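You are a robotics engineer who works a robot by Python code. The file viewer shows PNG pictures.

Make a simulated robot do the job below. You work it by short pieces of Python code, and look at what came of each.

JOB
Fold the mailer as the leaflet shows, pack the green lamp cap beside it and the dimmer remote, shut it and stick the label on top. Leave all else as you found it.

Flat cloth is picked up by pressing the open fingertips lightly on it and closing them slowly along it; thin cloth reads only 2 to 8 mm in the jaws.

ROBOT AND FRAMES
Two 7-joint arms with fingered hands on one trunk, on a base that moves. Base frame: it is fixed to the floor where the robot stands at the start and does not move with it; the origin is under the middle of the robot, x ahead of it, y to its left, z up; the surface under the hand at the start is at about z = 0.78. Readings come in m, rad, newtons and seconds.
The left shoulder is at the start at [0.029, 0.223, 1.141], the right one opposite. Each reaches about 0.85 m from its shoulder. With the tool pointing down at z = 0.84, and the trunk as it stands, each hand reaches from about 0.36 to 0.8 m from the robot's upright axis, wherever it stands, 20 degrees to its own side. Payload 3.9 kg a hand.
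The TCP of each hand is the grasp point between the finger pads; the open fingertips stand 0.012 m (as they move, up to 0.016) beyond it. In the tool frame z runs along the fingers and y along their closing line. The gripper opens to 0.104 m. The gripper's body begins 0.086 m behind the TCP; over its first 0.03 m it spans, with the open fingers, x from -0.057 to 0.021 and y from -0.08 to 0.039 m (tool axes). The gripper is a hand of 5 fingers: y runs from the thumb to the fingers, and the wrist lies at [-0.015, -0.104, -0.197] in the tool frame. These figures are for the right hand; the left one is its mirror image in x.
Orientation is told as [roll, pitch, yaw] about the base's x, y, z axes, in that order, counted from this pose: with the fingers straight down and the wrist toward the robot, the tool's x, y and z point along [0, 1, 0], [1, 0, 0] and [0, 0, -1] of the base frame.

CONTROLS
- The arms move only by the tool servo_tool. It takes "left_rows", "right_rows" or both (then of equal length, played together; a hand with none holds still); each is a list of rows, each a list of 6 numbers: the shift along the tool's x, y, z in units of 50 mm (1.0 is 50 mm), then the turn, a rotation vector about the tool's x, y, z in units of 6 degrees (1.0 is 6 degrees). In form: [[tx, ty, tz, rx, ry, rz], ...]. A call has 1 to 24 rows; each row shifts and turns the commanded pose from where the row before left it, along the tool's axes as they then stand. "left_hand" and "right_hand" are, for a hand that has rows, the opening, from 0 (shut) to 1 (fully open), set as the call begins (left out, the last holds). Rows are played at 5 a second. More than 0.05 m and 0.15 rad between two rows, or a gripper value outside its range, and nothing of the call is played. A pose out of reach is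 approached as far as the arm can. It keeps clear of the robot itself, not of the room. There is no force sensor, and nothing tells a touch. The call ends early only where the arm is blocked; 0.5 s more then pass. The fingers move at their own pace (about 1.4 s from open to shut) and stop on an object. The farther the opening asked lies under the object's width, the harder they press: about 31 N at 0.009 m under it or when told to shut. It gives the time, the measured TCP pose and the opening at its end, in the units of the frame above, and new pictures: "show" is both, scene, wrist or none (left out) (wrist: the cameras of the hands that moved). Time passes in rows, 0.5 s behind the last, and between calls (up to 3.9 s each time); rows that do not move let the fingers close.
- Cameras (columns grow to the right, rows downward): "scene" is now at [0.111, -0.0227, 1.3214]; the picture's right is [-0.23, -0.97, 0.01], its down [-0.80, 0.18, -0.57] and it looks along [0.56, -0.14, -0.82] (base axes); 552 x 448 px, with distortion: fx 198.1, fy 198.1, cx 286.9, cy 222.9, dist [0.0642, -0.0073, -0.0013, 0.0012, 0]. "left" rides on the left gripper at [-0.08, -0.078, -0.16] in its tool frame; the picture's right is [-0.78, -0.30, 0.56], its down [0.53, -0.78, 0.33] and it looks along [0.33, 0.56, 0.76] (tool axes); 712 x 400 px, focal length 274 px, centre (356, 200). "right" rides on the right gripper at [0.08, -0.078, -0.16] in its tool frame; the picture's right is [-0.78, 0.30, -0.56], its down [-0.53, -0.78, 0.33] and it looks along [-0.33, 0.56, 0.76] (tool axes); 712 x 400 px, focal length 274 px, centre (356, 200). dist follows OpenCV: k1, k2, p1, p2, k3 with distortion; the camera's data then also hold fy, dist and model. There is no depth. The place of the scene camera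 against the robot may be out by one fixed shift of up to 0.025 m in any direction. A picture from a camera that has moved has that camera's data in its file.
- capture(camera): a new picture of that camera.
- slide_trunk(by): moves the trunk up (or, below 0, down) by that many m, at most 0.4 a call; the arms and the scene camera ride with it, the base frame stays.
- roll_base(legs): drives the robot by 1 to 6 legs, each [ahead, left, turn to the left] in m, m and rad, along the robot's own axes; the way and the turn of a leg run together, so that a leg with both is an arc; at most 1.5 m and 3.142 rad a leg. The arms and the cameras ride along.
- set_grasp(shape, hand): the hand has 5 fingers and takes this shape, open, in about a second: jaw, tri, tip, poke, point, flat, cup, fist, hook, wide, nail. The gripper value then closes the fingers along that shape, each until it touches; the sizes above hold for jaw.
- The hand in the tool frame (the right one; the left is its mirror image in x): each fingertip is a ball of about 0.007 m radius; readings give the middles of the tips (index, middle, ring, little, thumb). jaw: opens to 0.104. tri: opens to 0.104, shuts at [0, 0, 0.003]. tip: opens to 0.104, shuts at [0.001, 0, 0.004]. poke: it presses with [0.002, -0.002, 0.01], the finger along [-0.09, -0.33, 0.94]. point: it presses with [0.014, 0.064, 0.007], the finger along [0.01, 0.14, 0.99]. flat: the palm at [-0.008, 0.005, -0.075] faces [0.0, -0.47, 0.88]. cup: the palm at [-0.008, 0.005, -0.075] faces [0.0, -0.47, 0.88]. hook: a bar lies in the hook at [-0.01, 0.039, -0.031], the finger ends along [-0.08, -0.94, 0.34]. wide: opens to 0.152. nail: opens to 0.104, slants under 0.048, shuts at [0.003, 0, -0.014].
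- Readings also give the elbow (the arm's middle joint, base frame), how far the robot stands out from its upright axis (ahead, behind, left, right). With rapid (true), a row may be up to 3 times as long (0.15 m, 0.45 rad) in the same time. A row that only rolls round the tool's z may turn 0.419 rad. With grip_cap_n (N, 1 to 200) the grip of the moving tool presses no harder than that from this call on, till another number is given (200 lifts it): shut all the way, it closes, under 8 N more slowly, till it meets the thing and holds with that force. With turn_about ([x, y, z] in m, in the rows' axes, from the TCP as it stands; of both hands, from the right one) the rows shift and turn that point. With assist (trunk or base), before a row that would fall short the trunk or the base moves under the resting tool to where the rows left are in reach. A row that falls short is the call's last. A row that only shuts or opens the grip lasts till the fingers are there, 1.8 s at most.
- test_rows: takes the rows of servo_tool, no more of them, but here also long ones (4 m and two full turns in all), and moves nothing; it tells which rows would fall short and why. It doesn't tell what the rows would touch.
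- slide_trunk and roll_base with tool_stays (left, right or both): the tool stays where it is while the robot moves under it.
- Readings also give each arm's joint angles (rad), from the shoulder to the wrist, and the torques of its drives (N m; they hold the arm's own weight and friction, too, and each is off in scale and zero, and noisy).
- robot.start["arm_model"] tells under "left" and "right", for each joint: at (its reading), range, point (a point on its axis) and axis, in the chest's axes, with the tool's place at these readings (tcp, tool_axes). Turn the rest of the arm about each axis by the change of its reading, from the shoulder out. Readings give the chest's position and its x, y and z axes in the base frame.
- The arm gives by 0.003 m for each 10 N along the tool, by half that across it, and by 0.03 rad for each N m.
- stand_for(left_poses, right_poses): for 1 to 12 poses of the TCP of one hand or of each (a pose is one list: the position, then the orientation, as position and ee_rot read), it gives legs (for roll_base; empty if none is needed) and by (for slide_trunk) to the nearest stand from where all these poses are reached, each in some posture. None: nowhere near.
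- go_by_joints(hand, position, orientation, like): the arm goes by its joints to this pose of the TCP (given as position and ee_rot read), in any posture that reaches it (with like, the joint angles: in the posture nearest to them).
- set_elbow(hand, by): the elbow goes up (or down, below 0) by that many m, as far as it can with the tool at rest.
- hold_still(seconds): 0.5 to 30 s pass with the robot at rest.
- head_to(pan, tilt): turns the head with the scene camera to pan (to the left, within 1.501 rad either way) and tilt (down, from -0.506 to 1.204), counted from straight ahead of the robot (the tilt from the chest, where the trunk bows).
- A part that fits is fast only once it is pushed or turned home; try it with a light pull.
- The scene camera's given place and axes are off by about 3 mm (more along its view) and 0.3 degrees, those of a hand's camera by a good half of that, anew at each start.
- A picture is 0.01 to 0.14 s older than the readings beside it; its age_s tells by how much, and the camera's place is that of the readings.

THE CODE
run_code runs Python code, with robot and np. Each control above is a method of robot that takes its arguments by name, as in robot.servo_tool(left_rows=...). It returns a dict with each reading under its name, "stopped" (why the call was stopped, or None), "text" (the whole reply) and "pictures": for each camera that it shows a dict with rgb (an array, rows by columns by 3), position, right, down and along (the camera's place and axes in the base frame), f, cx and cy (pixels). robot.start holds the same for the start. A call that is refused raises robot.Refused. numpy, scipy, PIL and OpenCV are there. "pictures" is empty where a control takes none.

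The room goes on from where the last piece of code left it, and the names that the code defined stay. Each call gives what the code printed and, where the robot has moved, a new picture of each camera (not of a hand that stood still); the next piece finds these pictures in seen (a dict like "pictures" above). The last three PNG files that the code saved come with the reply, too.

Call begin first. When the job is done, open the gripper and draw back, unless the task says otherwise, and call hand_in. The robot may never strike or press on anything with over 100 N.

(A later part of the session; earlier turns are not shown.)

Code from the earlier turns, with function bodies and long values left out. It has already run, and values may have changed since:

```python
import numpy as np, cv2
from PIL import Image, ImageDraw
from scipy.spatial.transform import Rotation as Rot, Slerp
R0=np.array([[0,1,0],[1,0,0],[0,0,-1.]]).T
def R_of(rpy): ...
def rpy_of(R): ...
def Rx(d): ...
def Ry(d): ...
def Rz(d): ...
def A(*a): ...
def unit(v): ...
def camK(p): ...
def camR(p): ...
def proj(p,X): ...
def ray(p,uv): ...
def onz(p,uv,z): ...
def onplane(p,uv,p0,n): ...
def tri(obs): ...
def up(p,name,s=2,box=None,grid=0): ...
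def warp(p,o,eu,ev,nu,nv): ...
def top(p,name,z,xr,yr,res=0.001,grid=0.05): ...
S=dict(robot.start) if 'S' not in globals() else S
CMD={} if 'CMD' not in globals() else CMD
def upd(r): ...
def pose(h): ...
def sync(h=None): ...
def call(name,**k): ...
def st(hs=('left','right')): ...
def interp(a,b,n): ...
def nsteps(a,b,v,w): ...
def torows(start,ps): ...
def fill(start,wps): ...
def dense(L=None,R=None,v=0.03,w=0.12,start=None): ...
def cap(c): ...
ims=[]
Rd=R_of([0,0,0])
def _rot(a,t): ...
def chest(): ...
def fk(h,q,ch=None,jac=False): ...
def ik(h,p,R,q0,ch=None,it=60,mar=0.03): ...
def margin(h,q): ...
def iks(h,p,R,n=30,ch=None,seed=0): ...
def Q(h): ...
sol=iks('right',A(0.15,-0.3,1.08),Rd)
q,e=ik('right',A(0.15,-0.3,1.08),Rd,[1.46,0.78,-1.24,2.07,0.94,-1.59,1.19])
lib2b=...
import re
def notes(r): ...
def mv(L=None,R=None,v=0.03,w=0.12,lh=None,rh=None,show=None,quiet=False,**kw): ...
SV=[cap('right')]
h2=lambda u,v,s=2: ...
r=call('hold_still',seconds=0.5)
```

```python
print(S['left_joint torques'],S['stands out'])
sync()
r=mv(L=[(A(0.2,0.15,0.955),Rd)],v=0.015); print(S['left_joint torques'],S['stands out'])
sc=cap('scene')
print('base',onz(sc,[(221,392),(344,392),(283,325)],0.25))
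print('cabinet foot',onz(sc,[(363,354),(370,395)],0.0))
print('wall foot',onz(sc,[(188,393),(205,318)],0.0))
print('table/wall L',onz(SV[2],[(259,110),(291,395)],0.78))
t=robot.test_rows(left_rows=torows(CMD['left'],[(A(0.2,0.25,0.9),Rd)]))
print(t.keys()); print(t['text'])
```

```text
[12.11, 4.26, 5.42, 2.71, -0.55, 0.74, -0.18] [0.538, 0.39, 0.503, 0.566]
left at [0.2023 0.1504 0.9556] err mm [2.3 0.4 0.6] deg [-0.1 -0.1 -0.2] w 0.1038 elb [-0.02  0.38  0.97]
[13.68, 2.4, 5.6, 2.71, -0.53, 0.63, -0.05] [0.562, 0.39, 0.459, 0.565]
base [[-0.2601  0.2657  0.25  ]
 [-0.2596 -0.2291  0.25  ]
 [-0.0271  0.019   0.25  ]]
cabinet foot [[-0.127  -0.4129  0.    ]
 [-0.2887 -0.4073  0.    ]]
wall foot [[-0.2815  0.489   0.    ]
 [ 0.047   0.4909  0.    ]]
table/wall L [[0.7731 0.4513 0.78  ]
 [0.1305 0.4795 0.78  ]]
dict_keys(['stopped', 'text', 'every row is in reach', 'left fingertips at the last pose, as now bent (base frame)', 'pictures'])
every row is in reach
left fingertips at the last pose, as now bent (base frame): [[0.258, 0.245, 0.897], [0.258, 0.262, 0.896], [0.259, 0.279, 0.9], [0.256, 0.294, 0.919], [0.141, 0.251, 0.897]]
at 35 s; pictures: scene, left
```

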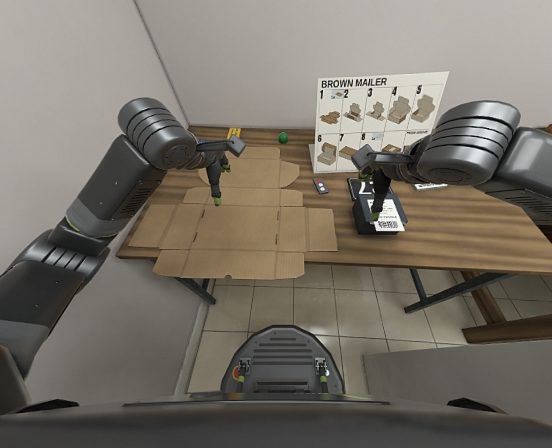

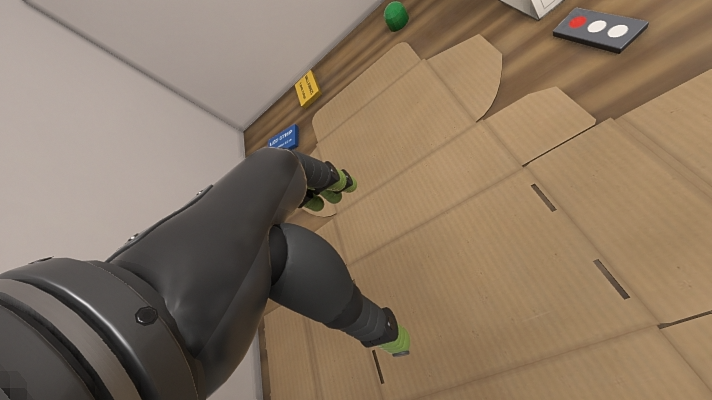

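```python
r=call('slide_trunk',by=0.08); sync(); st(); print(notes(r),S['trunk travel left (down, up)'],S['chest axes'])
r=call('roll_base',legs=[[0,-0.11,0]]); sync(); st(); print(notes(r),S['stands out'])
r=call('head_to',pan=0.35,tilt=0.9)
```

```text
left p [0.1999 0.1512 1.0333] rpy [-0.1  0.  -0.2] w 0.1038 jaw q [ 0.84  0.45 -0.58  2.03  0.51 -1.89  0.73] elb [-0.036  0.359  1.035]
right p [ 0.1405 -0.207   1.0579] rpy [ 0.2 -0.1  0.1] w 0.1039 jaw q [ 1.04  0.9  -0.8   2.26  0.9  -1.73  1.02] elb [-0.076 -0.47   1.123]
t 36.5 base [-0.2788, 0.0036, 0.001] chest [-0.3087, -0.0009, 1.2243]
[] [-0.338, 0.053] [[0.9999, 0.0001, -0.0132], [-0.0001, 1.0, 0.0005], [0.0132, -0.0005, 0.9999]]
left p [0.1997 0.0388 1.0339] rpy [ 0.  -0.1 -0.1] w 0.1038 jaw q [ 0.84  0.45 -0.58  2.03  0.51 -1.89  0.73] elb [-0.037  0.243  1.034]
right p [ 0.1423 -0.3176  1.0585] rpy [ 0.3 -0.1  0.2] w 0.1039 jaw q [ 1.04  0.9  -0.8   2.26  0.9  -1.74  1.02] elb [-0.078 -0.579  1.126]
t 38.2 base [-0.2871, -0.1102, 0.002] chest [-0.3076, -0.1128, 1.223]
[] [0.559, 0.343, 0.428, 0.547]
at 39 s; pictures: scene, right, left
```

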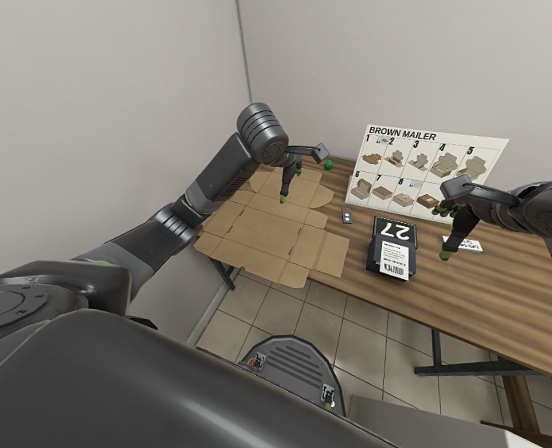

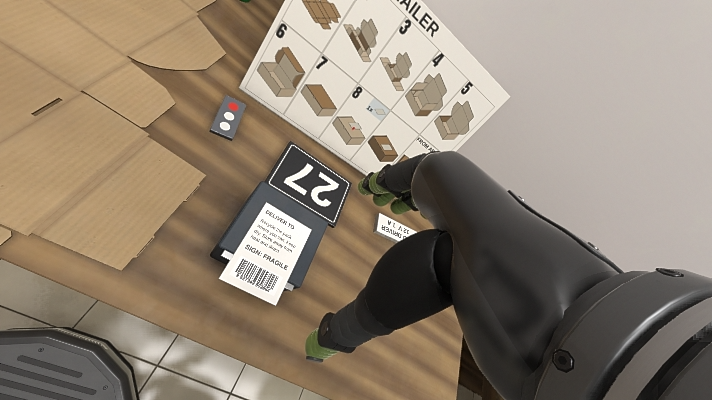

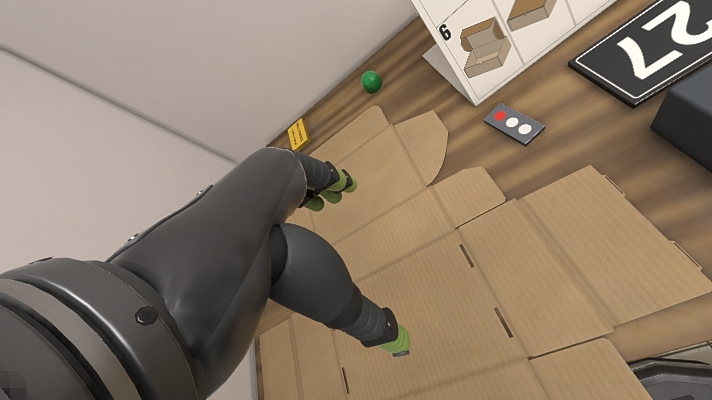

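```python
Rv=Ry(25)@Rz(90)@Rd
print(Rv)
pv=A(0.12,-0.1,1.13)
for m,q,pts in iks('right',pv,Rv)[:5]: print(round(m,2),q.round(2),pts[3].round(2))
print(ik('right',pv,Rv,Q('right')))
D=dense(R=[(pv,Rv)],v=0.2,w=0.5)
print(robot.test_rows(right_rows=torows(CMD['right'],D['right']))['text'])
```

```text
[[-0.9063  0.     -0.4226]
 [ 0.      1.      0.    ]
 [ 0.4226 -0.     -0.9063]]
0.5 [ 1.5   0.37 -1.18  1.4   2.08 -1.51 -0.33] [ 0.04 -0.43  1.21]
0.28 [ 1.3   0.25 -0.84  1.4   1.82 -1.73 -0.25] [ 0.04 -0.4   1.15]
0.13 [ 1.21  0.15 -0.64  1.4   1.66 -1.88 -0.22] [ 0.04 -0.37  1.12]
0.13 [ 1.21  0.15 -0.64  1.4   1.66 -1.88 -0.22] [ 0.04 -0.37  1.12]
0.11 [ 2.26  0.17 -2.46  1.4   0.16  1.13  2.05] [-0.01 -0.38  1.42]
(array([ 1.3087,  0.2556, -0.8512,  1.3975,  1.8304, -1.7216, -0.2488]), np.float64(6.842045907452743e-06))
every row is in reach
right fingertips at the last pose, as now bent (base frame): [[0.112, -0.04, 1.13], [0.127, -0.039, 1.121], [0.144, -0.039, 1.118], [0.166, -0.041, 1.129], [0.118, -0.157, 1.128]]
at 39 s; pictures: scene
```

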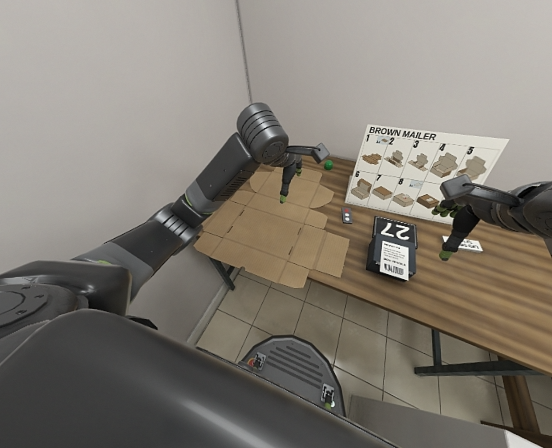

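```python
r=mv(L=[(A(0.2,0.19,1.02),Rd)],v=0.02); print(S['stands out'])
pv=A(0.08,-0.11,1.15)
r=mv(R=[(pv,Rv)]); st('right')
r=call('head_to',pan=-0.1,tilt=0.55)
def grip(h,o,n=1,**k):
    return call('servo_tool',**{h+'_rows':[[0]*6]*n,h+'_hand':float(o)},**k)
HS={}
def shot(name):
    p=cap('scene'); HS[name]=(p,pose('right'),np.array(S['right_fingertips']),S['right_width']); print(name,S['right_width'],S['right_fingertips'])
shot('jaw1'); grip('right',0); shot('jaw0')
call('set_grasp',shape='tip',hand='right'); grip('right',0); shot('tip0')
call('set_grasp',shape='nail',hand='right'); grip('right',0.35); shot('nail.35'); grip('right',0); shot('nail0')
for s in ('poke','point','flat','hook'):
    call('set_grasp',shape=s,hand='right'); shot(s)
call('set_grasp',shape='jaw',hand='right')
def sideview(k):
    p,(t,R),ft,w=HS[k]; p=dict(p); p['position']=p['position']+A(0,-0.018,0)
    res=0.0007; n=460
    im=warp(p,t+R@A(0,0.13,-0.27),R@A(0,-res,0),R@A(0,0,res),n,n); I=Image.fromarray(im); D=ImageDraw.Draw(I,'RGBA')
    for y in np.arange(-0.15,0.13,0.05): u=(0.13-y)/res; D.line([u,0,u,n],fill=(0,255,255,70)); D.text((u,0),'%.2f'%y,fill='red')
    for z in np.arange(-0.25,0.06,0.05): v=(z+0.27)/res; D.line([0,v,n,v],fill=(0,255,255,70)); D.text((0,v),'%.2f'%z,fill='red')
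    for f in ft: u=(0.13-f[1])/res; v=(f[2]+0.27)/res; D.ellipse([u-2,v-2,u+2,v+2],fill='red')
    D.text((200,20),k,fill='blue'); return np.array(I)
ks=list(HS)
Image.fromarray(np.vstack([np.hstack([sideview(k) for k in ks[i:i+3]]) for i in (0,3,6)])).save('a.png')
```

```text
left at [0.1999 0.1936 1.0195] err mm [-0.1  3.6 -0.5] deg [-0.2 -0.1 -0.1] w 0.1038 elb [-0.11  0.34  1.04]
[0.56, 0.343, 0.527, 0.545]
right at [ 0.0791 -0.1041  1.1497] err mm [-0.9  5.9 -0.3] deg [-0.2  0.2  0.2] w 0.1039 elb [ 0.04 -0.4   1.14]
right p [ 0.0791 -0.1041  1.1497] rpy [25.2  0.2 90.2] w 0.1039 jaw q [ 1.27  0.27 -0.76  1.58  1.83 -1.76 -0.08] elb [ 0.036 -0.405  1.14 ]
t 45.3 base [-0.2871, -0.11, 0.002] chest [-0.3071, -0.1083, 1.2238]
jaw1 0.1039 [[0.0059, 0.0579, 0.0034], [-0.0107, 0.0586, 0.0037], [-0.0276, 0.0593, -0.0001], [-0.0428, 0.0573, -0.0186], [-0.0005, -0.0587, 0.002]]
jaw0 0.0 [[0.0059, 0.0053, 0.0052], [-0.0121, 0.001, 0.0032], [-0.0269, 0.0038, -0.0003], [-0.0422, 0.006, -0.0116], [-0.0011, 0.0016, 0.0]]
tip0 0.0434 [[0.0002, 0.0385, 0.004], [-0.0092, -0.0037, -0.047], [-0.0252, -0.007, -0.0546], [-0.0361, -0.0082, -0.0622], [0.0009, -0.0157, 0.0036]]
nail.35 0.0363 [[0.0017, 0.0252, -0.0146], [-0.0092, -0.0037, -0.047], [-0.0252, -0.007, -0.0546], [-0.0361, -0.0082, -0.0622], [0.0011, -0.026, -0.0152]]
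nail0 0.0 [[0.0041, 0.004, -0.0134], [-0.0094, -0.0041, -0.0478], [-0.0252, -0.007, -0.0546], [-0.037, -0.0086, -0.0619], [0.0027, -0.0088, -0.0156]]
poke 0.0 [[0.0024, 0.0059, 0.0051], [-0.0095, -0.0032, -0.046], [-0.0253, -0.0069, -0.0492], [-0.0387, -0.0081, -0.0561], [0.0095, 0.0006, -0.0388]]
point 0.0 [[0.014, 0.0629, 0.0013], [-0.0101, -0.0071, -0.0563], [-0.0251, -0.0115, -0.0573], [-0.0378, -0.0118, -0.0609], [0.0178, 0.0329, -0.0278]]
flat 0.0963 [[0.012, 0.0943, -0.021], [-0.011, 0.0991, -0.0126], [-0.0341, 0.0917, -0.0184], [-0.0557, 0.0671, -0.0277], [0.04, 0.0566, -0.0463]]
hook 0.04 [[0.0086, 0.0335, -0.0163], [-0.0102, 0.0387, -0.0103], [-0.0269, 0.0359, -0.0126], [-0.0463, 0.0256, -0.0275], [0.0485, 0.0491, -0.0434]]
at 69 s; pictures: scene, right, left, a.png
```

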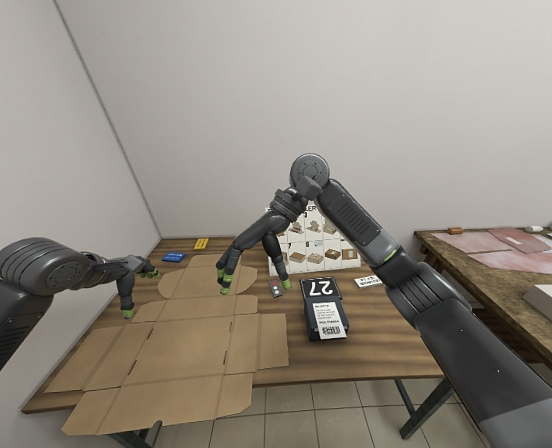

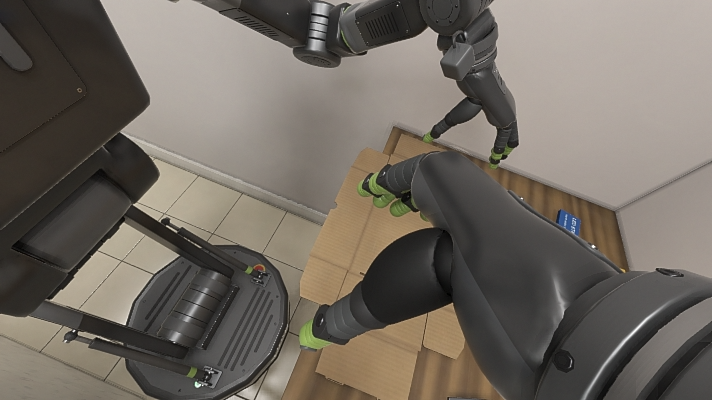

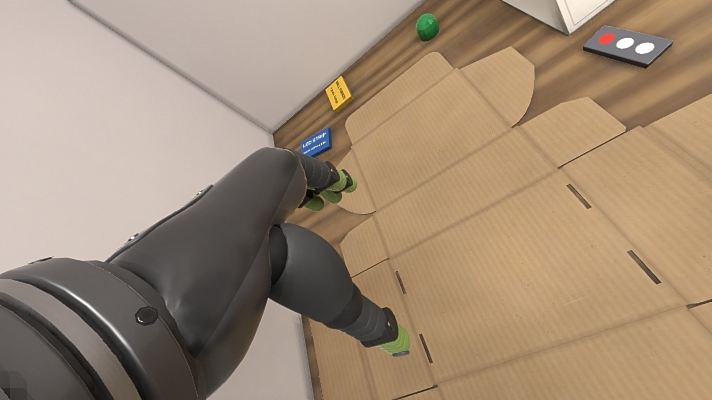

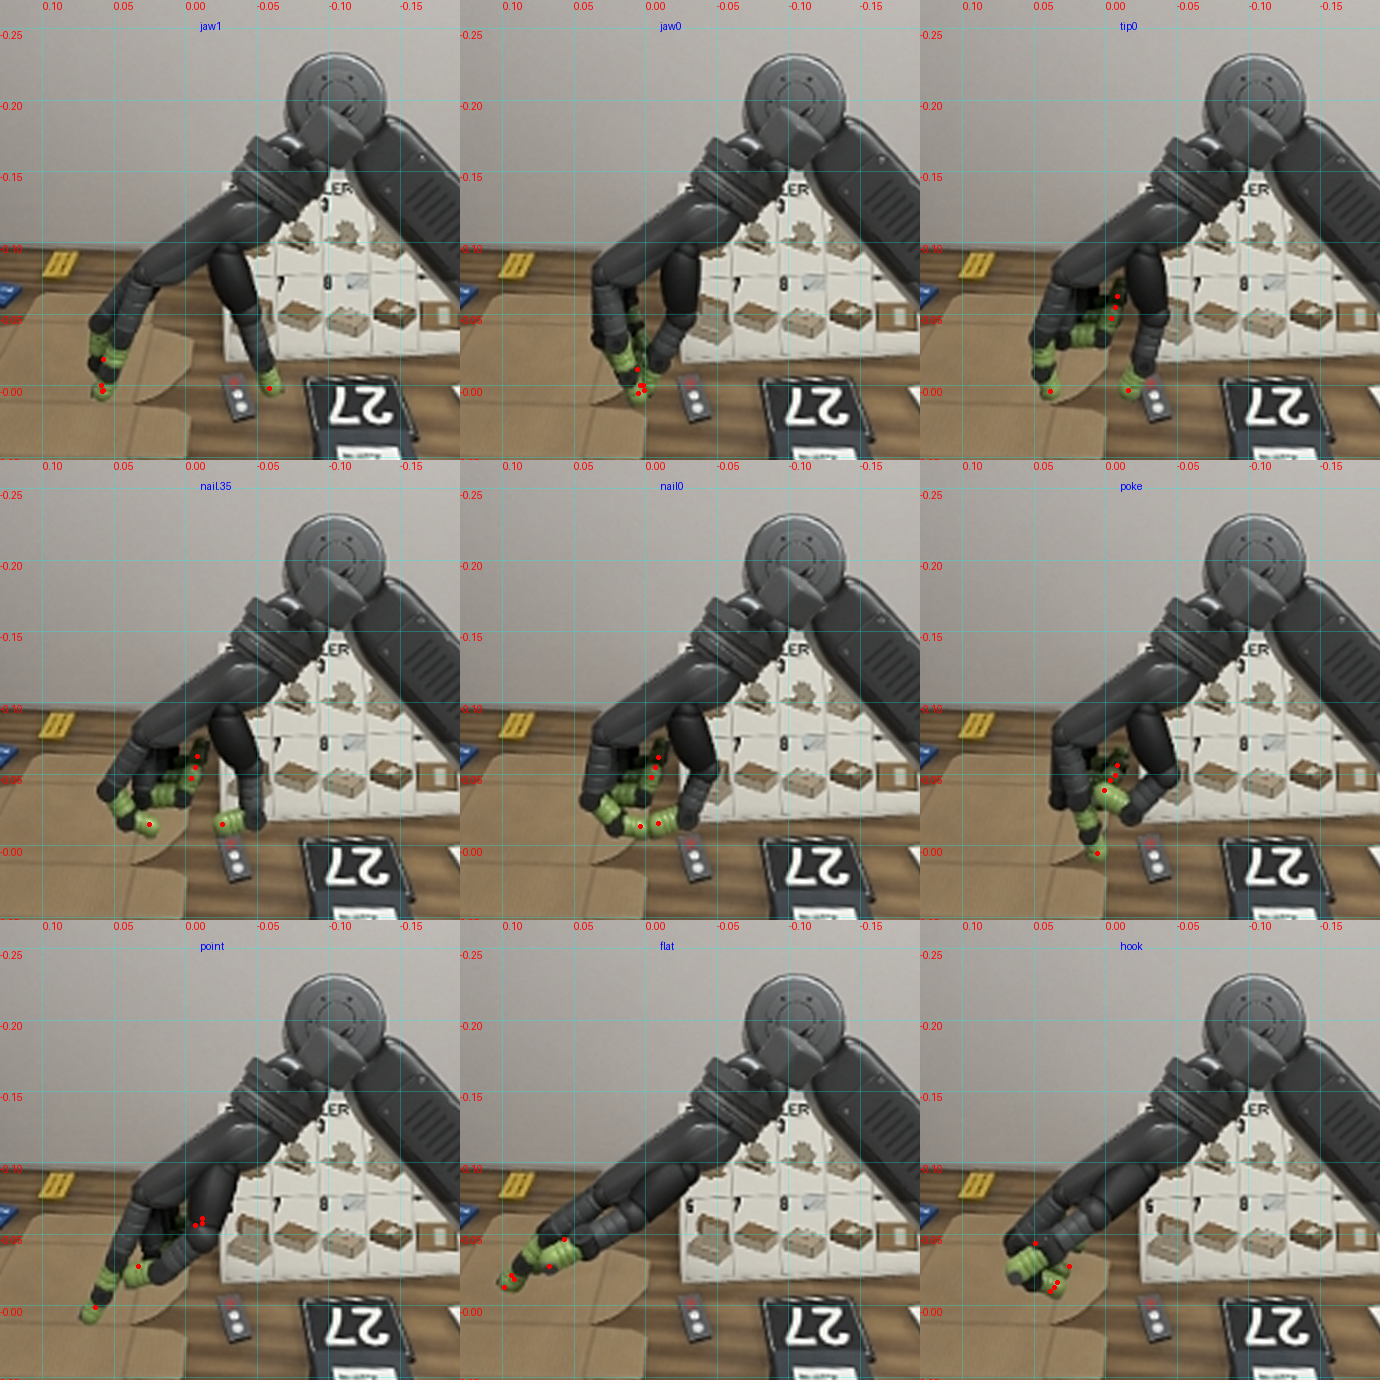

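```python
lib4 = r'''
ZT=0.780; TH=0.002
hx,hy=0.08625,0.131; HW=0.0875; HO=0.088; SP=0.008; HI=0.084; LD=0.170; LW=0.1215; TK=0.081
# name: parent, hinge point (flat coords), outward direction, polygon (flat coords)
def _m(poly,s): return [(x,s*y) for x,y in poly]
PAN={'base':(None,None,None,[(-hx,-hy),(hx,-hy),(hx,hy),(-hx,hy)]),
 'F':('base',(-hx,0),(-1,0),[(-hx,-hy+.001),(-hx-HW,-hy+.001),(-hx-HW,hy-.001),(-hx,hy-.001)]),
 'B':('base',(hx,0),(1,0),[(hx,-hy+.001),(hx+HW,-hy+.001),(hx+HW,hy-.001),(hx,hy-.001)]),
 'lid':('B',(hx+HW,0),(1,0),[(hx+HW,-LW),(hx+HW+LD,-LW),(hx+HW+LD,LW),(hx+HW,LW)]),
 'tuck':('lid',(hx+HW+LD,0),(1,0),[(hx+HW+LD+x,y) for x,y in [(0,-.118),(TK-.02,-.118),(TK-.006,-.112),(TK,-.098),(TK,.098),(TK-.006,.112),(TK-.02,.118),(0,.118)]])}
for s,n in ((1,'L'),(-1,'R')):
    e=hy-.001
    PAN['eF'+n]=('F',(0,s*e),(0,s),_m([(-hx-.003,e),(-hx-.003,e+.08),(-hx-.072,e+.08),(-hx-.084,e+.055),(-hx-.086,e)],s))
    PAN['eB'+n]=('B',(0,s*e),(0,s),_m([(hx+.003,e),(hx+.003,e+.081),(hx+.069,e+.081),(hx+.082,e+.057),(hx+.086,e)],s))
    PAN['o'+n]=('base',(0,s*(hy+.001)),(0,s),_m([(-hx-.002,hy+.001),(-hx-.002,hy+HO),(hx+.002,hy+HO),(hx+.002,hy+.001)],s))
    PAN['s'+n]=('o'+n,(0,s*(hy+HO)),(0,s),_m([(-hx+.003,hy+HO),(-hx+.003,hy+HO+SP),(hx-.003,hy+HO+SP),(hx-.003,hy+HO)],s))
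    PAN['i'+n]=('s'+n,(0,s*(hy+HO+SP)),(0,s),_m([(-hx+.003,hy+HO+SP),(-hx+.005,hy+HO+SP+HI+.003),(hx-.007,hy+HO+SP+HI+.003),(hx-.003,hy+HO+SP)],s))
    x0=hx+HW
    PAN['d'+n]=('lid',(0,s*LW),(0,s),_m([(x0+.003,LW),(x0+.007,LW+.02),(x0+.03,LW+.05),(x0+.076,LW+.08),(x0+.136,LW+.08),(x0+LD-.006,LW)],s))
BX=dict(x=0.1878,y=0.141,yaw=-1.3,z=ZT+TH,roll=0,pitch=0) if 'BX' not in globals() else BX
def bframe(b=None):
    b=BX if b is None else b
    return A(b['x'],b['y'],b['z']),Rz(b['yaw'])@Ry(b.get('pitch',0))@Rx(b.get('roll',0))
def bw(p,b=None):
    t,R=bframe(b); return t+np.array(p,float)@R.T
def wb(p,b=None):
    t,R=bframe(b); return (np.array(p,float)-t)@R
def pframes(b=None):
    b=BX if b is None else b; T={'base':bframe(b)}
    for n,(par,hp,d,poly) in PAN.items():
        if par is None: continue
        t,R=T[par]; ax=np.cross([d[0],d[1],0],[0,0,1.]); Q_=_rot(ax,np.radians(b.get(n,0))); h=A(hp[0],hp[1],0)
        T[n]=(t+R@(h-Q_@h),R@Q_)
    return T
def ppt(n,xy,off=0,b=None):
    t,R=pframes(b)[n]; return t+R@A(xy[0],xy[1],off)
def polys(b=None):
    T=pframes(b); return {n:T[n][0]+np.c_[np.array(PAN[n][3]),np.zeros(len(PAN[n][3]))]@T[n][1].T for n in PAN}
SOFF=A(-0.002,-0.018,0)
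def fixs(p):
    if 'dist' in p and not p.get('fixed'):
        p=dict(p); p['position']=p['position']+SOFF; p['fixed']=True
    return p
def over(p,name=None,s=2,box=None,b=None,only=None,grid=0,pts=None):
    p=fixs(p); I=up(p,None,s,box,grid); D=ImageDraw.Draw(I,'RGBA'); o=np.array(box[:2] if box else (0,0))
    for n,P in polys(b).items():
        if only is not None and n not in only: continue
        for i in range(len(P)):
            uv=(proj(p,np.linspace(P[i],P[(i+1)%len(P)],8))-o+.5)*s
            if np.isfinite(uv).all() and np.abs(uv).max()<1e4: D.line([tuple(x) for x in uv],fill=(0,60,255,170),width=1)
    if pts is not None:
        for u,v in (proj(p,pts)-o+.5)*s:
            if np.isfinite(u): D.ellipse([u-3,v-3,u+3,v+3],outline=(255,0,0,255))
    if name: I.save(name)
    return I
def _seg(a,b,r0,r1,tag,step=0.008):
    a=np.array(a,float); b=np.array(b,float); n=max(2,int(np.linalg.norm(b-a)/step)+1)
    return [(a+(b-a)*t,r0+(r1-r0)*t,tag) for t in np.linspace(0,1,n)]
def handpts(h,shape,o):
    L=[(A(-.015,-.104,-.197),.055,'wrist'),(A(.088,-.085,-.17),.03,'cam')]
    L+=_seg((-.015,-.104,-.197),(-.015,-.055,-.128),.035,.033,'wrist')+_seg((.02,-.08,-.16),(.07,-.08,-.165),.012,.012,'cam')
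    X=[.008,-.011,-.028,-.045]
    for x in X: L+=_seg((x*.6-.008,-.04,-.118),(x,.024,-.072),.016,.013,'palm')
    w=o*.052
    if shape in('jaw','tri','tip'):
        for i,x in enumerate(X):
            if shape=='tip' and i>0 or shape=='tri' and i>1:
                L+=_seg((x,.026,-.07),(x,.032,-.035),.009,.009,'curl')+_seg((x,.032,-.035),(x,0,-.035),.009,.009,'curl'); continue
            tz=[.004,.004,0,-.015][i]; pip=(x,.031+w*.45,-.036-.003*o)
            L+=_seg((x,.026,-.07),pip,.01,.009,'fing')+_seg(pip,([.006,-.011,-.027,-.042][i],.007+w,tz),.009,.007,'fing',.004)
        mid=(0,-.028-w*.22,-.05)
        L+=_seg((0,-.028,-.09),mid,.016,.013,'thumb')+_seg(mid,(0,-.008-w,.003),.011,.007,'thumb',.004)
    elif shape=='point':
        L+=_seg((.008,.026,-.07),(.014,.063,.001),.01,.007,'fing',.004)
        for x in X[1:]: L+=_seg((x,.026,-.07),(x,.03,-.038),.009,.009,'curl')+_seg((x,.03,-.038),(x,0,-.038),.009,.009,'curl')
        L+=_seg((0,-.025,-.09),(.01,-.008,-.05),.016,.013,'thumb')+_seg((.01,-.008,-.05),(.016,.015,-.026),.011,.009,'thumb')+_seg((.016,.015,-.026),(.018,.033,-.028),.009,.008,'thumb')
    elif shape=='poke':
        L+=_seg((.008,.026,-.07),(.005,.018,-.033),.01,.009,'fing')+_seg((.005,.018,-.033),(.002,.005,.005),.009,.007,'fing',.004)
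        for x in X[1:]: L+=_seg((x,.026,-.07),(x,.032,-.033),.009,.009,'curl')+_seg((x,.032,-.033),(x,0,-.03),.009,.009,'curl')
        L+=_seg((0,-.028,-.09),(0,-.04,-.048),.016,.013,'thumb')+_seg((0,-.04,-.048),(.005,-.018,-.022),.011,.009,'thumb')+_seg((.005,-.018,-.022),(.01,0,-.039),.009,.008,'thumb')
    elif shape=='flat':
        for x,t in zip(X,[(.012,.094,-.021),(-.011,.099,-.013),(-.034,.092,-.018),(-.056,.067,-.028)]): L+=_seg((x,.026,-.07),t,.01,.007,'fing',.004)
        L+=_seg((0.01,-.025,-.09),(.04,.057,-.046),.015,.008,'thumb')
    elif shape=='nail':
        L+=_seg((.008,.026,-.07),(.005,.036+w*.8,-.035),.01,.009,'fing')+_seg((.005,.036+w*.8,-.035),(.003,.023+w,-.016),.009,.008,'fing')+_seg((.003,.023+w,-.016),(.003,.006+w,-.014),.008,.007,'fing',.004)
        for x in X[1:]: L+=_seg((x,.026,-.07),(x,.032,-.035),.009,.009,'curl')+_seg((x,.032,-.035),(x,0,-.035),.009,.009,'curl')
        L+=_seg((0,-.028,-.09),(0,-.04,-.05),.016,.013,'thumb')+_seg((0,-.04,-.05),(0,-.028-w,-.017),.011,.009,'thumb')+_seg((0,-.028-w,-.017),(0,-.008-w,-.015),.009,.007,'thumb',.004)
    P=np.array([l[0] for l in L]); 
    if h=='left': P[:,0]*=-1
    return P,np.array([l[1] for l in L]),np.array([l[2] for l in L])
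def bodypts(h,p,R,shape,o,q=None,ch=None):
    P,r,t=handpts(h,shape,o); P=p+P@R.T
    if q is not None:
        pts=fk(h,q,ch)[2]; L=_seg(pts[5],pts[4],.04,.045,'fore',.02)+_seg(pts[4],pts[3],.05,.065,'fore',.02)+_seg(pts[3],pts[1],.06,.06,'upper',.03)
        P=np.vstack([P,[l[0] for l in L]]); r=np.r_[r,[l[1] for l in L]]; t=np.r_[t,[l[2] for l in L]]
    return P,r,t
def dpoly(P,n,T):
    t,R=T[n]; l=(P-t)@R; V=np.array(PAN[n][3]); W=np.roll(V,-1,0); E=W-V
    d=l[:,None,:2]-V[None]; u=np.clip((d*E).sum(2)/(E*E).sum(1),0,1); de=np.linalg.norm(d-u[...,None]*E,axis=2).min(1)
    cr=E[None,:,0]*d[...,1]-E[None,:,1]*d[...,0]; ins=(cr>=0).all(1)|(cr<=0).all(1)
    return np.hypot(np.where(ins,0,de),l[:,2]+TH/2)-TH/2
def dbox(P,lo,hi):
    d=np.maximum(np.array(lo)-P,P-np.array(hi)); return np.linalg.norm(np.maximum(d,0),axis=1)+np.minimum(d.max(1),0)
_lb=A(.4395,-.1241,.787); _lu=unit(A(.46,-.5431,.787)-_lb); _lv=unit(A(.6083,-.5358,1.0456)-A(.46,-.5431,.7839)); _ln=np.cross(_lu,_lv)
def denv(P):
    l=np.c_[(P-_lb)@_lu,(P-_lb)@_lv,(P-_lb)@_ln]
    return {'table':dbox(P,(.065,-.85,.75),(.76,.5,ZT)),'wallL':(.484-.043*np.maximum(P[:,0],0))-P[:,1],'wallB':.745-P[:,0],
     'leaflet':np.minimum(dbox(l,(0,0,-.004),(.42,.302,.002)),dbox(P,(.44,-.55,.78),(.65,-.115,.79))),'block':dbox(P,(.135,-.375,.78),(.285,-.24,.85)),'cab':dbox(P,(-1,-.85,0),(-.12,-.41,.93))}
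def clear(h,p,R,shape,o,b=None,q=None,lim=0.02,other=None,ch=None,skip=()):
    P,r,t=bodypts(h,p,R,shape,o,q,ch); T=pframes(b); out={}
    ds={n:dpoly(P,n,T) for n in PAN if n not in skip}; ds.update(denv(P))
    if other is not None:
        P2,r2,t2=other; ds['other']=(np.linalg.norm(P[:,None]-P2[None],axis=2)-r2[None]).min(1)
    for n,d in ds.items():
        d=d-r
        for tag in set(t):
            m=d[t==tag].min()
            if m<lim: out[n+':'+tag]=round(float(m)*1000)
    return out
def trace(h,wps,shape,o,bs=None,lim=0.02,other=None,q0=None,ch=None,pr=True,start=None):
    q=Q(h) if q0 is None else np.array(q0); cur=pose(h) if start is None else start; res=[]
    for i,w in enumerate(fill(cur,wps)):
        worst={}; mm=9; ee=0
        for p,R in interp(cur,w,nsteps(cur,w,0.02,0.15)):
            q,e=ik(h,p,R,q,ch); mm=min(mm,margin(h,q)); ee=max(ee,e)
            if bs is None or not isinstance(bs,list):
                for k,v in clear(h,p,R,shape,o,bs,q,lim,other,ch).items(): worst[k]=min(v,worst.get(k,999))
        if isinstance(bs,list): worst=clear(h,w[0],w[1],shape,o,bs[i],q,lim,other,ch)
        cur=w; res.append((ee,mm,worst))
        if pr: print(i,w[0].round(3),'e %.3f m %.2f'%(ee,mm),q.round(1),worst)
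    return q
def me(h):
    p,R=pose(h); return bodypts(h,p,R,S[h+'_shape'],min(1,S[h+'_width']/.104),Q(h))
def tips(h):
    p,R=pose(h); return p+np.array(S[h+'_fingertips'])@R.T
def O(yaw=0,pitch=0,roll=0): return Rz(yaw)@Ry(-pitch)@Rx(roll)@R0   # pitch>0: fingers point ahead
def at(h,pt,R,tp):
    tp=np.array(tp,float)*([-1,1,1] if h=='left' else 1); return (np.array(pt,float)-R@tp,R)
PT=(.014,.063,.001); PK=(.0024,.0059,.0051)
'''
open('lib4.py','w').write(lib4); exec(lib4)
over(SV[0],'a.png',2); over(SV[2],'b.png',2); over(seen['scene'],'c.png',3,(0,200,400,448))
print(O(0,30)[:,2])
```

```text
[ 0.5    0.    -0.866]
at 69 s; pictures: a.png, b.png, c.png
```

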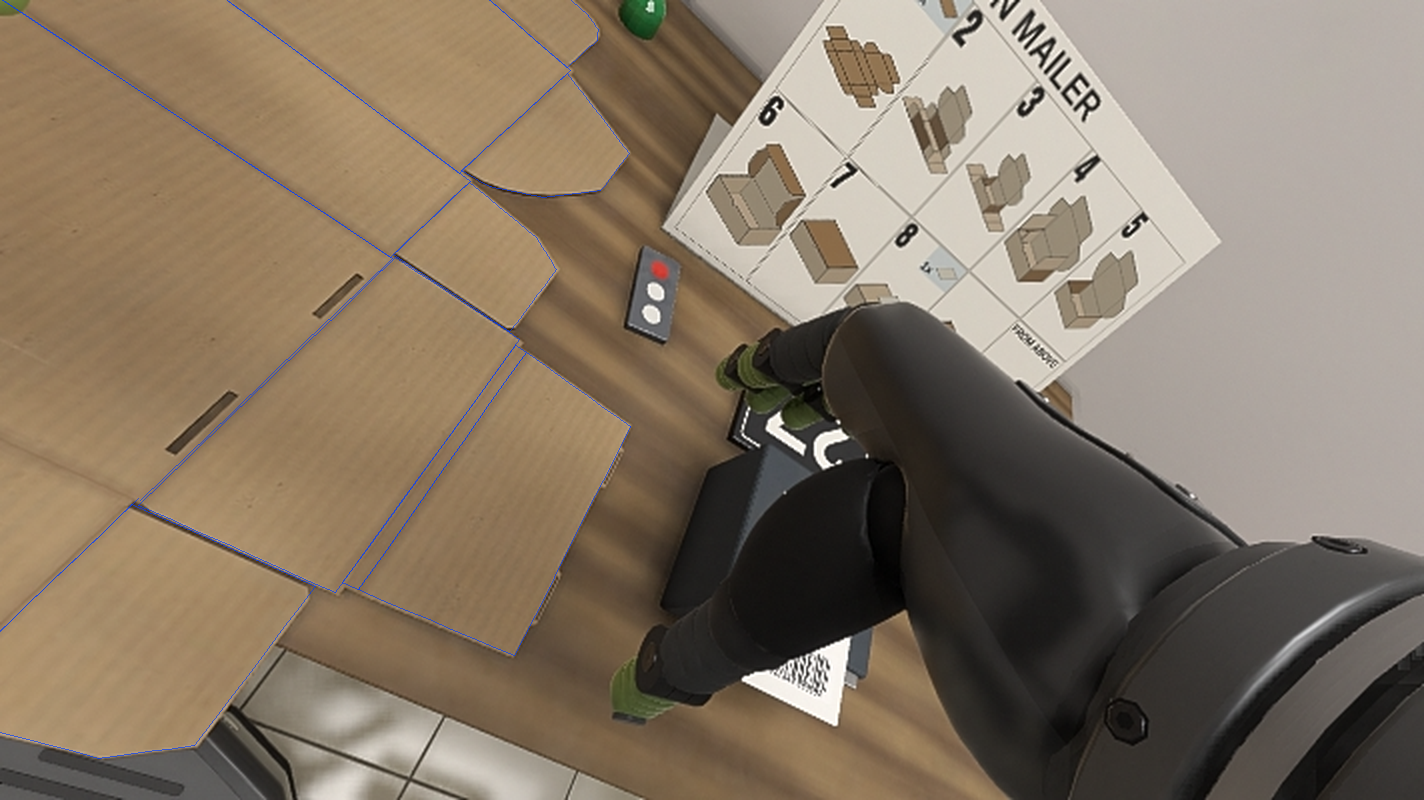

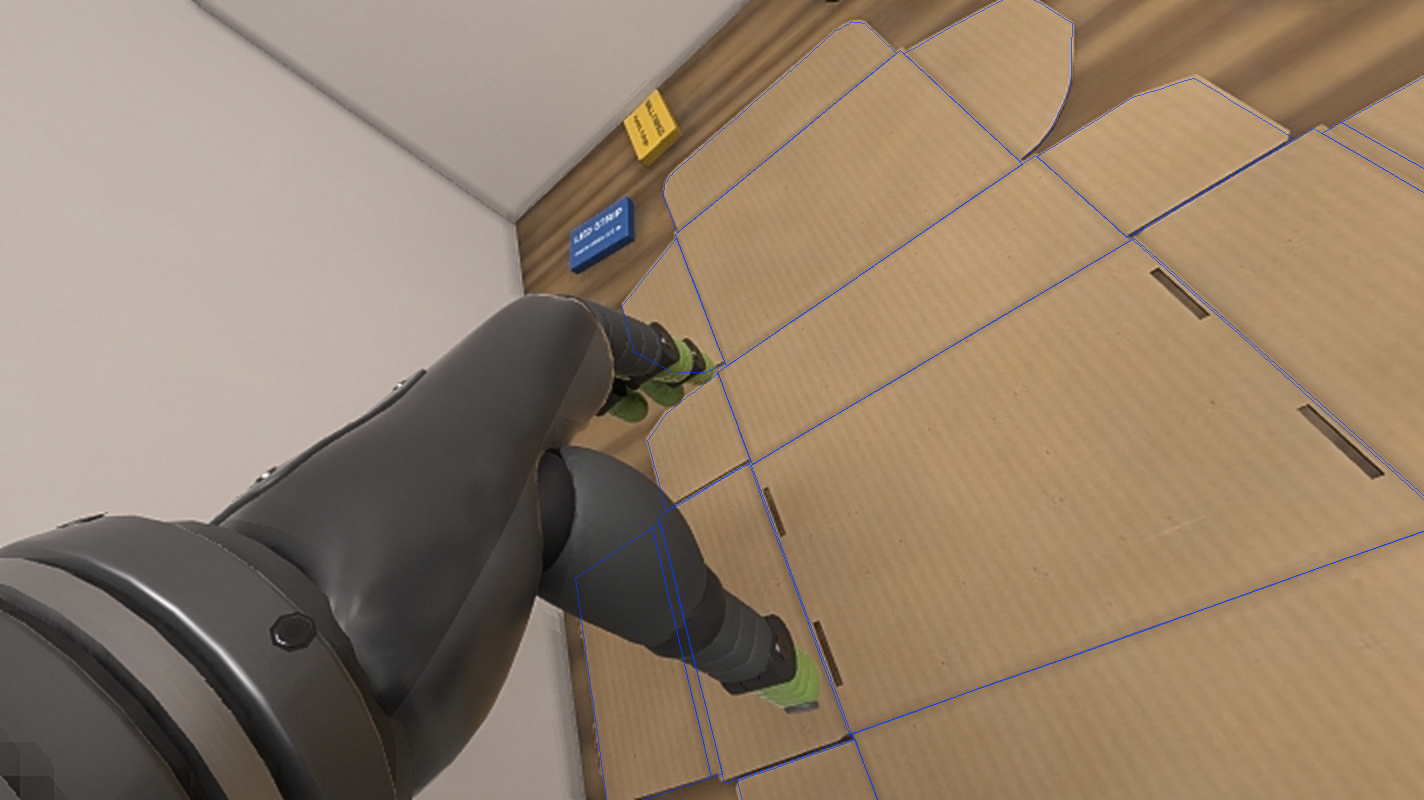

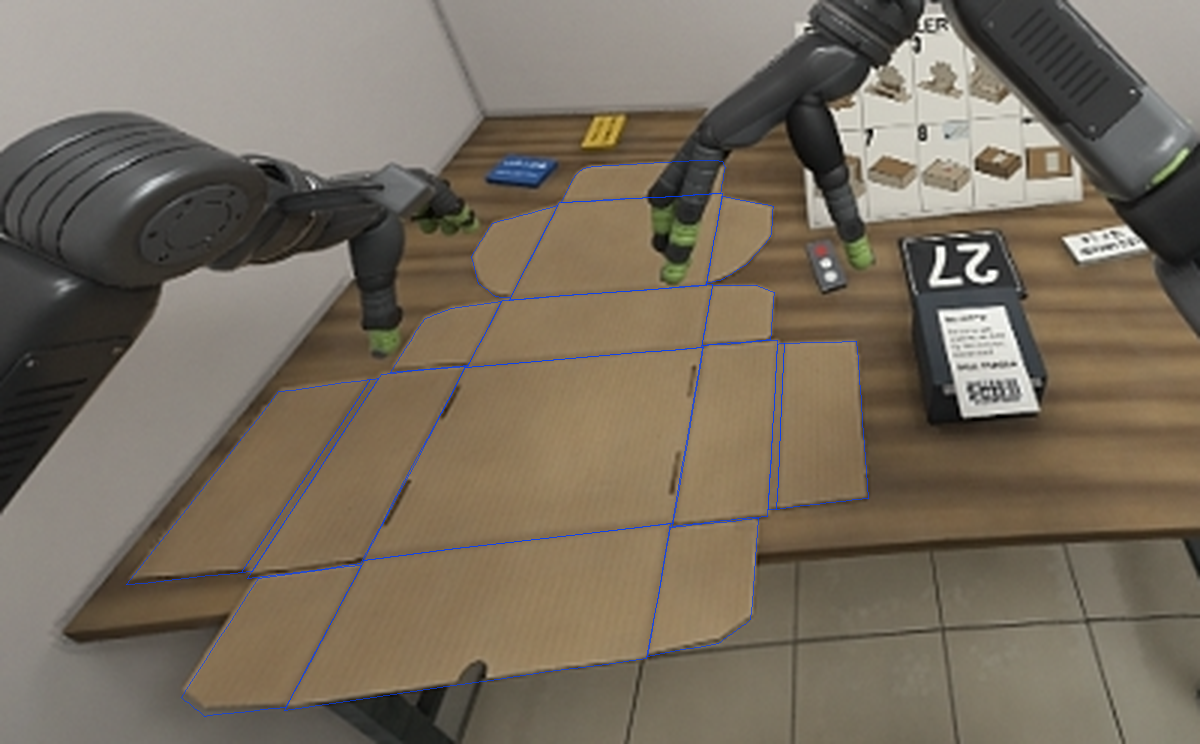

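```python
sync()
r=mv(R=[(A(0.1,-0.15,1.02),O(20,10))])
call('set_grasp',shape='point',hand='right')
r=call('roll_base',legs=[[-0.11,0,0]]); sync(); st()
call('head_to',pan=0.35,tilt=0.8)
def fpath(ths,y=-0.07,rho=0.07,yaw=25):
    W=[];B=[]
    for th in ths:
        b=dict(BX,F=th); pt=ppt('F',(-hx-rho,y),-0.009,b)
        W.append(at('right',pt,O(yaw,np.interp(th,[0,30,90,130],[48,35,5,-5])),PT)); B.append(dict(BX,F=max(th,0)))
    return W,B
hold=(bw((0.07,0.06,0.011)),O(-10))
qL=trace('left',[hold],'jaw',0.4)
W,B=fpath([-8,0,15,30,60,90,120])
pre=(W[0][0]+A(-0.05,0,0),W[0][1])
trace('right',[(pre[0]+A(0,0,0.12),pre[1]),pre]+W,'point',0,[BX,BX]+B,other=bodypts('left',*hold,'jaw',0.4,qL),lim=0.03)
```

```text
right at [ 0.1001 -0.1524  1.0185] err mm [ 0.1 -2.4 -1.5] deg [-0.2 -0.1  0. ] w 0.1009 elb [-0.03 -0.48  1.06]
left p [0.0916 0.1915 1.0194] rpy [-0.2 -0.1 -0.2] w 0.1038 jaw q [ 0.64  0.77 -0.28  1.99  0.73 -1.67  0.49] elb [-0.222  0.337  1.039]
right p [-0.01   -0.1526  1.0186] rpy [ -0.2 -10.   20.1] w 0.0001 point q [ 0.95  0.53 -1.05  2.38  0.5  -1.7   1.03] elb [-0.137 -0.482  1.061]
t 75.4 base [-0.3907, -0.1086, -0.003] chest [-0.419, -0.11, 1.2231]
0 [0.259 0.199 0.793] e 0.000 m 0.39 [ 0.8  0.4 -0.5  0.8  0.7 -0.9 -0.2] {'base:fing': 5, 'base:thumb': 1, 'B:fing': 0, 'table:fing': 2, 'table:thumb': 3}
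0 [-0.051  0.044  0.837] e 0.000 m 0.14 [ 0.5  0.1 -1.7  1.7 -1.  -1.2  1.6] {'cab:upper': -11, 'cab:fore': -16}
1 [-0.051  0.044  0.717] e 0.000 m 0.44 [ 0.4  0.  -1.8  1.2 -1.2 -1.1  2. ] {'F:fing': 27, 'cab:upper': 26, 'cab:fore': 21}
2 [-0.001  0.044  0.717] e 0.000 m 0.41 [ 0.5  0.  -1.7  1.1 -1.2 -1.1  2.1] {'F:fing': 2, 'F:palm': 23, 'F:curl': 8, 'F:thumb': 19, 'eFR:palm': 15, 'eFR:curl': 4, 'table:fing': 26, 'cab:fore': 30}
3 [-0.003  0.044  0.727] e 0.000 m 0.43 [ 0.5  0.  -1.7  1.1 -1.2 -1.1  2.1] {'F:fing': -6, 'F:palm': 26, 'F:curl': 2, 'F:thumb': 15, 'eFR:palm': 19, 'eFR:curl': -2, 'table:fing': 28, 'cab:upper': 29, 'cab:fore': 24}
4 [-0.007  0.042  0.75 ] e 0.000 m 0.47 [ 0.5  0.1 -1.7  1.4 -1.  -1.   1.8] {'F:fing': -4, 'F:palm': 28, 'F:curl': 3, 'F:thumb': 17, 'eFR:palm': 21, 'eFR:curl': -2, 'table:fing': 30, 'cab:upper': 8, 'cab:fore': 3}
5 [-0.006  0.04   0.774] e 0.000 m 0.51 [ 0.6  0.1 -1.6  1.5 -0.8 -1.   1.6] {'F:fing': -1, 'F:palm': 30, 'F:curl': 5, 'F:thumb': 20, 'eFR:palm': 25, 'eFR:curl': -1, 'cab:upper': 0, 'cab:fore': -5}
6 [0.009 0.036 0.818] e 0.000 m 0.51 [ 0.7  0.1 -1.5  1.7 -0.2 -1.2  1.2] {'F:fing': 0, 'F:curl': 8, 'F:thumb': 25, 'eFR:curl': 5, 'cab:upper': 14, 'cab:fore': 9}
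7 [0.04  0.034 0.848] e 0.000 m 0.44 [ 0.9  0.  -1.4  1.6  0.2 -1.3  1. ] {'F:fing': 0, 'F:curl': 15, 'eFR:curl': 15}
8 [0.076 0.033 0.851] e 0.000 m 0.37 [ 1.  -0.  -1.3  1.4  0.4 -1.3  0.9] {'F:fing': 0, 'F:curl': 25, 'eFR:curl': 25}
at 77 s; pictures: scene, right, left
```

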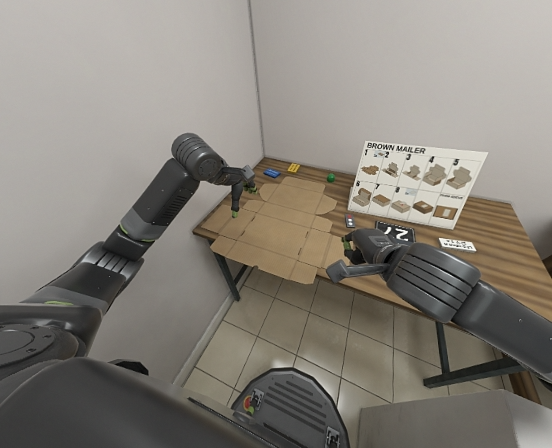

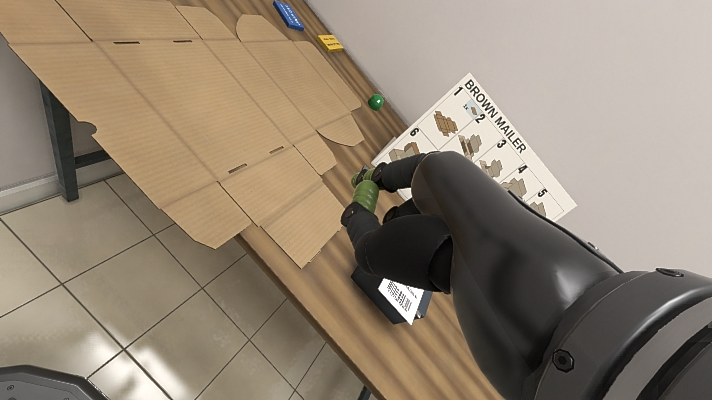

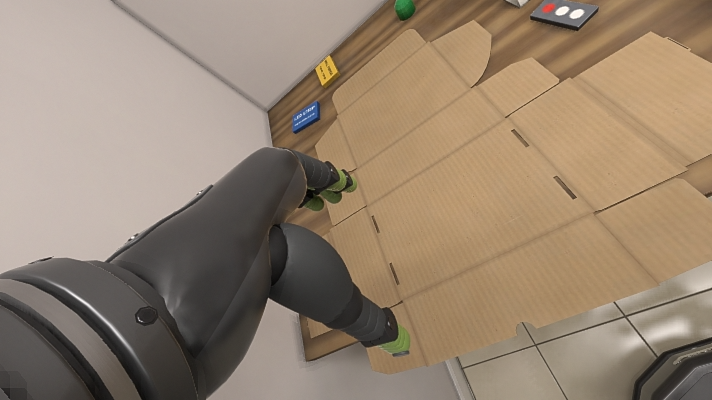

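```python
cabv=ims[1]
r=call('head_to',pan=-0.9,tilt=0.8); c2=r['pictures']['scene']; up(c2,'a.png',2,grid=25)
call('head_to',pan=0.35,tilt=0.8)
def fpath(ths,y=0.04,rho=0.07,yaw=0):
    W=[];B=[]
    for th in ths:
        b=dict(BX,F=th); pt=ppt('F',(-hx-rho,y),-0.009,b)
        W.append(at('left',pt,O(yaw,np.interp(th,[0,30,90,130],[48,38,5,-5])),PT)); B.append(dict(BX,F=max(th,0)))
    return W,B
hold=(bw((0.06,-0.09,0.011)),O(30))
qR=trace('right',[(A(0.1,-0.1,1.0),O(30)),hold],'jaw',0.4,lim=0.05)
W,B=fpath([-10,0,15,30,60,90,120])
pre=(W[0][0]+A(-0.05,0,0),W[0][1])
trace('left',[(pre[0]+A(0,0,0.12),pre[1]),pre]+W,'point',0,[BX,BX]+B,other=bodypts('right',*hold,'jaw',0.4,qR),lim=0.03)
```

```text
0 [ 0.1 -0.1  1. ] e 0.000 m 0.22 [ 1.1  0.3 -1.   1.8  0.8 -1.5  0.6] {}
1 [0.246 0.05  0.793] e 0.036 m 0.03 [ 1.2 -0.4 -1.6  0.2  1.2 -0.5  0.2] {'base:fing': 0, 'base:thumb': 1, 'B:fing': 0, 'eBR:fing': 25, 'oR:fing': 27, 'oR:thumb': 20, 'table:fing': 2, 'table:thumb': 3, 'B:thumb': 44}
0 [-0.058  0.198  0.835] e 0.000 m 0.19 [-0.7  0.2  0.2  2.  -0.3  0.1  0.6] {}
1 [-0.058  0.198  0.715] e 0.000 m 0.50 [-0.5  0.1  0.2  1.6 -0.3  0.5  0.5] {'F:fing': 28}
2 [-0.008  0.198  0.715] e 0.000 m 0.51 [-0.4  0.1  0.2  1.5 -0.3  0.4  0.5] {'F:fing': 5, 'F:curl': 26, 'F:thumb': 22, 'table:fing': 23}
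3 [-0.01   0.199  0.727] e 0.000 m 0.53 [-0.4  0.1  0.2  1.6 -0.3  0.4  0.5] {'F:fing': -5, 'F:curl': 25, 'F:thumb': 17, 'table:fing': 26}
4 [-0.014  0.199  0.749] e 0.000 m 0.57 [-0.5  0.2  0.1  1.7 -0.3  0.1  0.6] {'F:fing': -2, 'F:curl': 27, 'F:thumb': 20, 'table:fing': 27}
5 [-0.013  0.198  0.771] e 0.000 m 0.65 [-0.5  0.3  0.1  1.9 -0.3 -0.1  0.6] {'F:fing': 0, 'F:curl': 30, 'F:thumb': 23}
6 [0.001 0.198 0.816] e 0.000 m 0.42 [-0.3  0.7 -0.1  2.1  0.  -0.7  0.7] {'F:fing': 0, 'F:thumb': 28}
7 [0.031 0.197 0.848] e 0.000 m 0.41 [ 0.   0.9 -0.3  2.1  0.4 -1.1  0.6] {'F:fing': 0}
8 [0.067 0.196 0.851] e 0.000 m 0.53 [ 0.3  0.8 -0.4  1.9  0.6 -1.3  0.5] {'F:fing': 0}
at 80 s; pictures: scene, a.png
```

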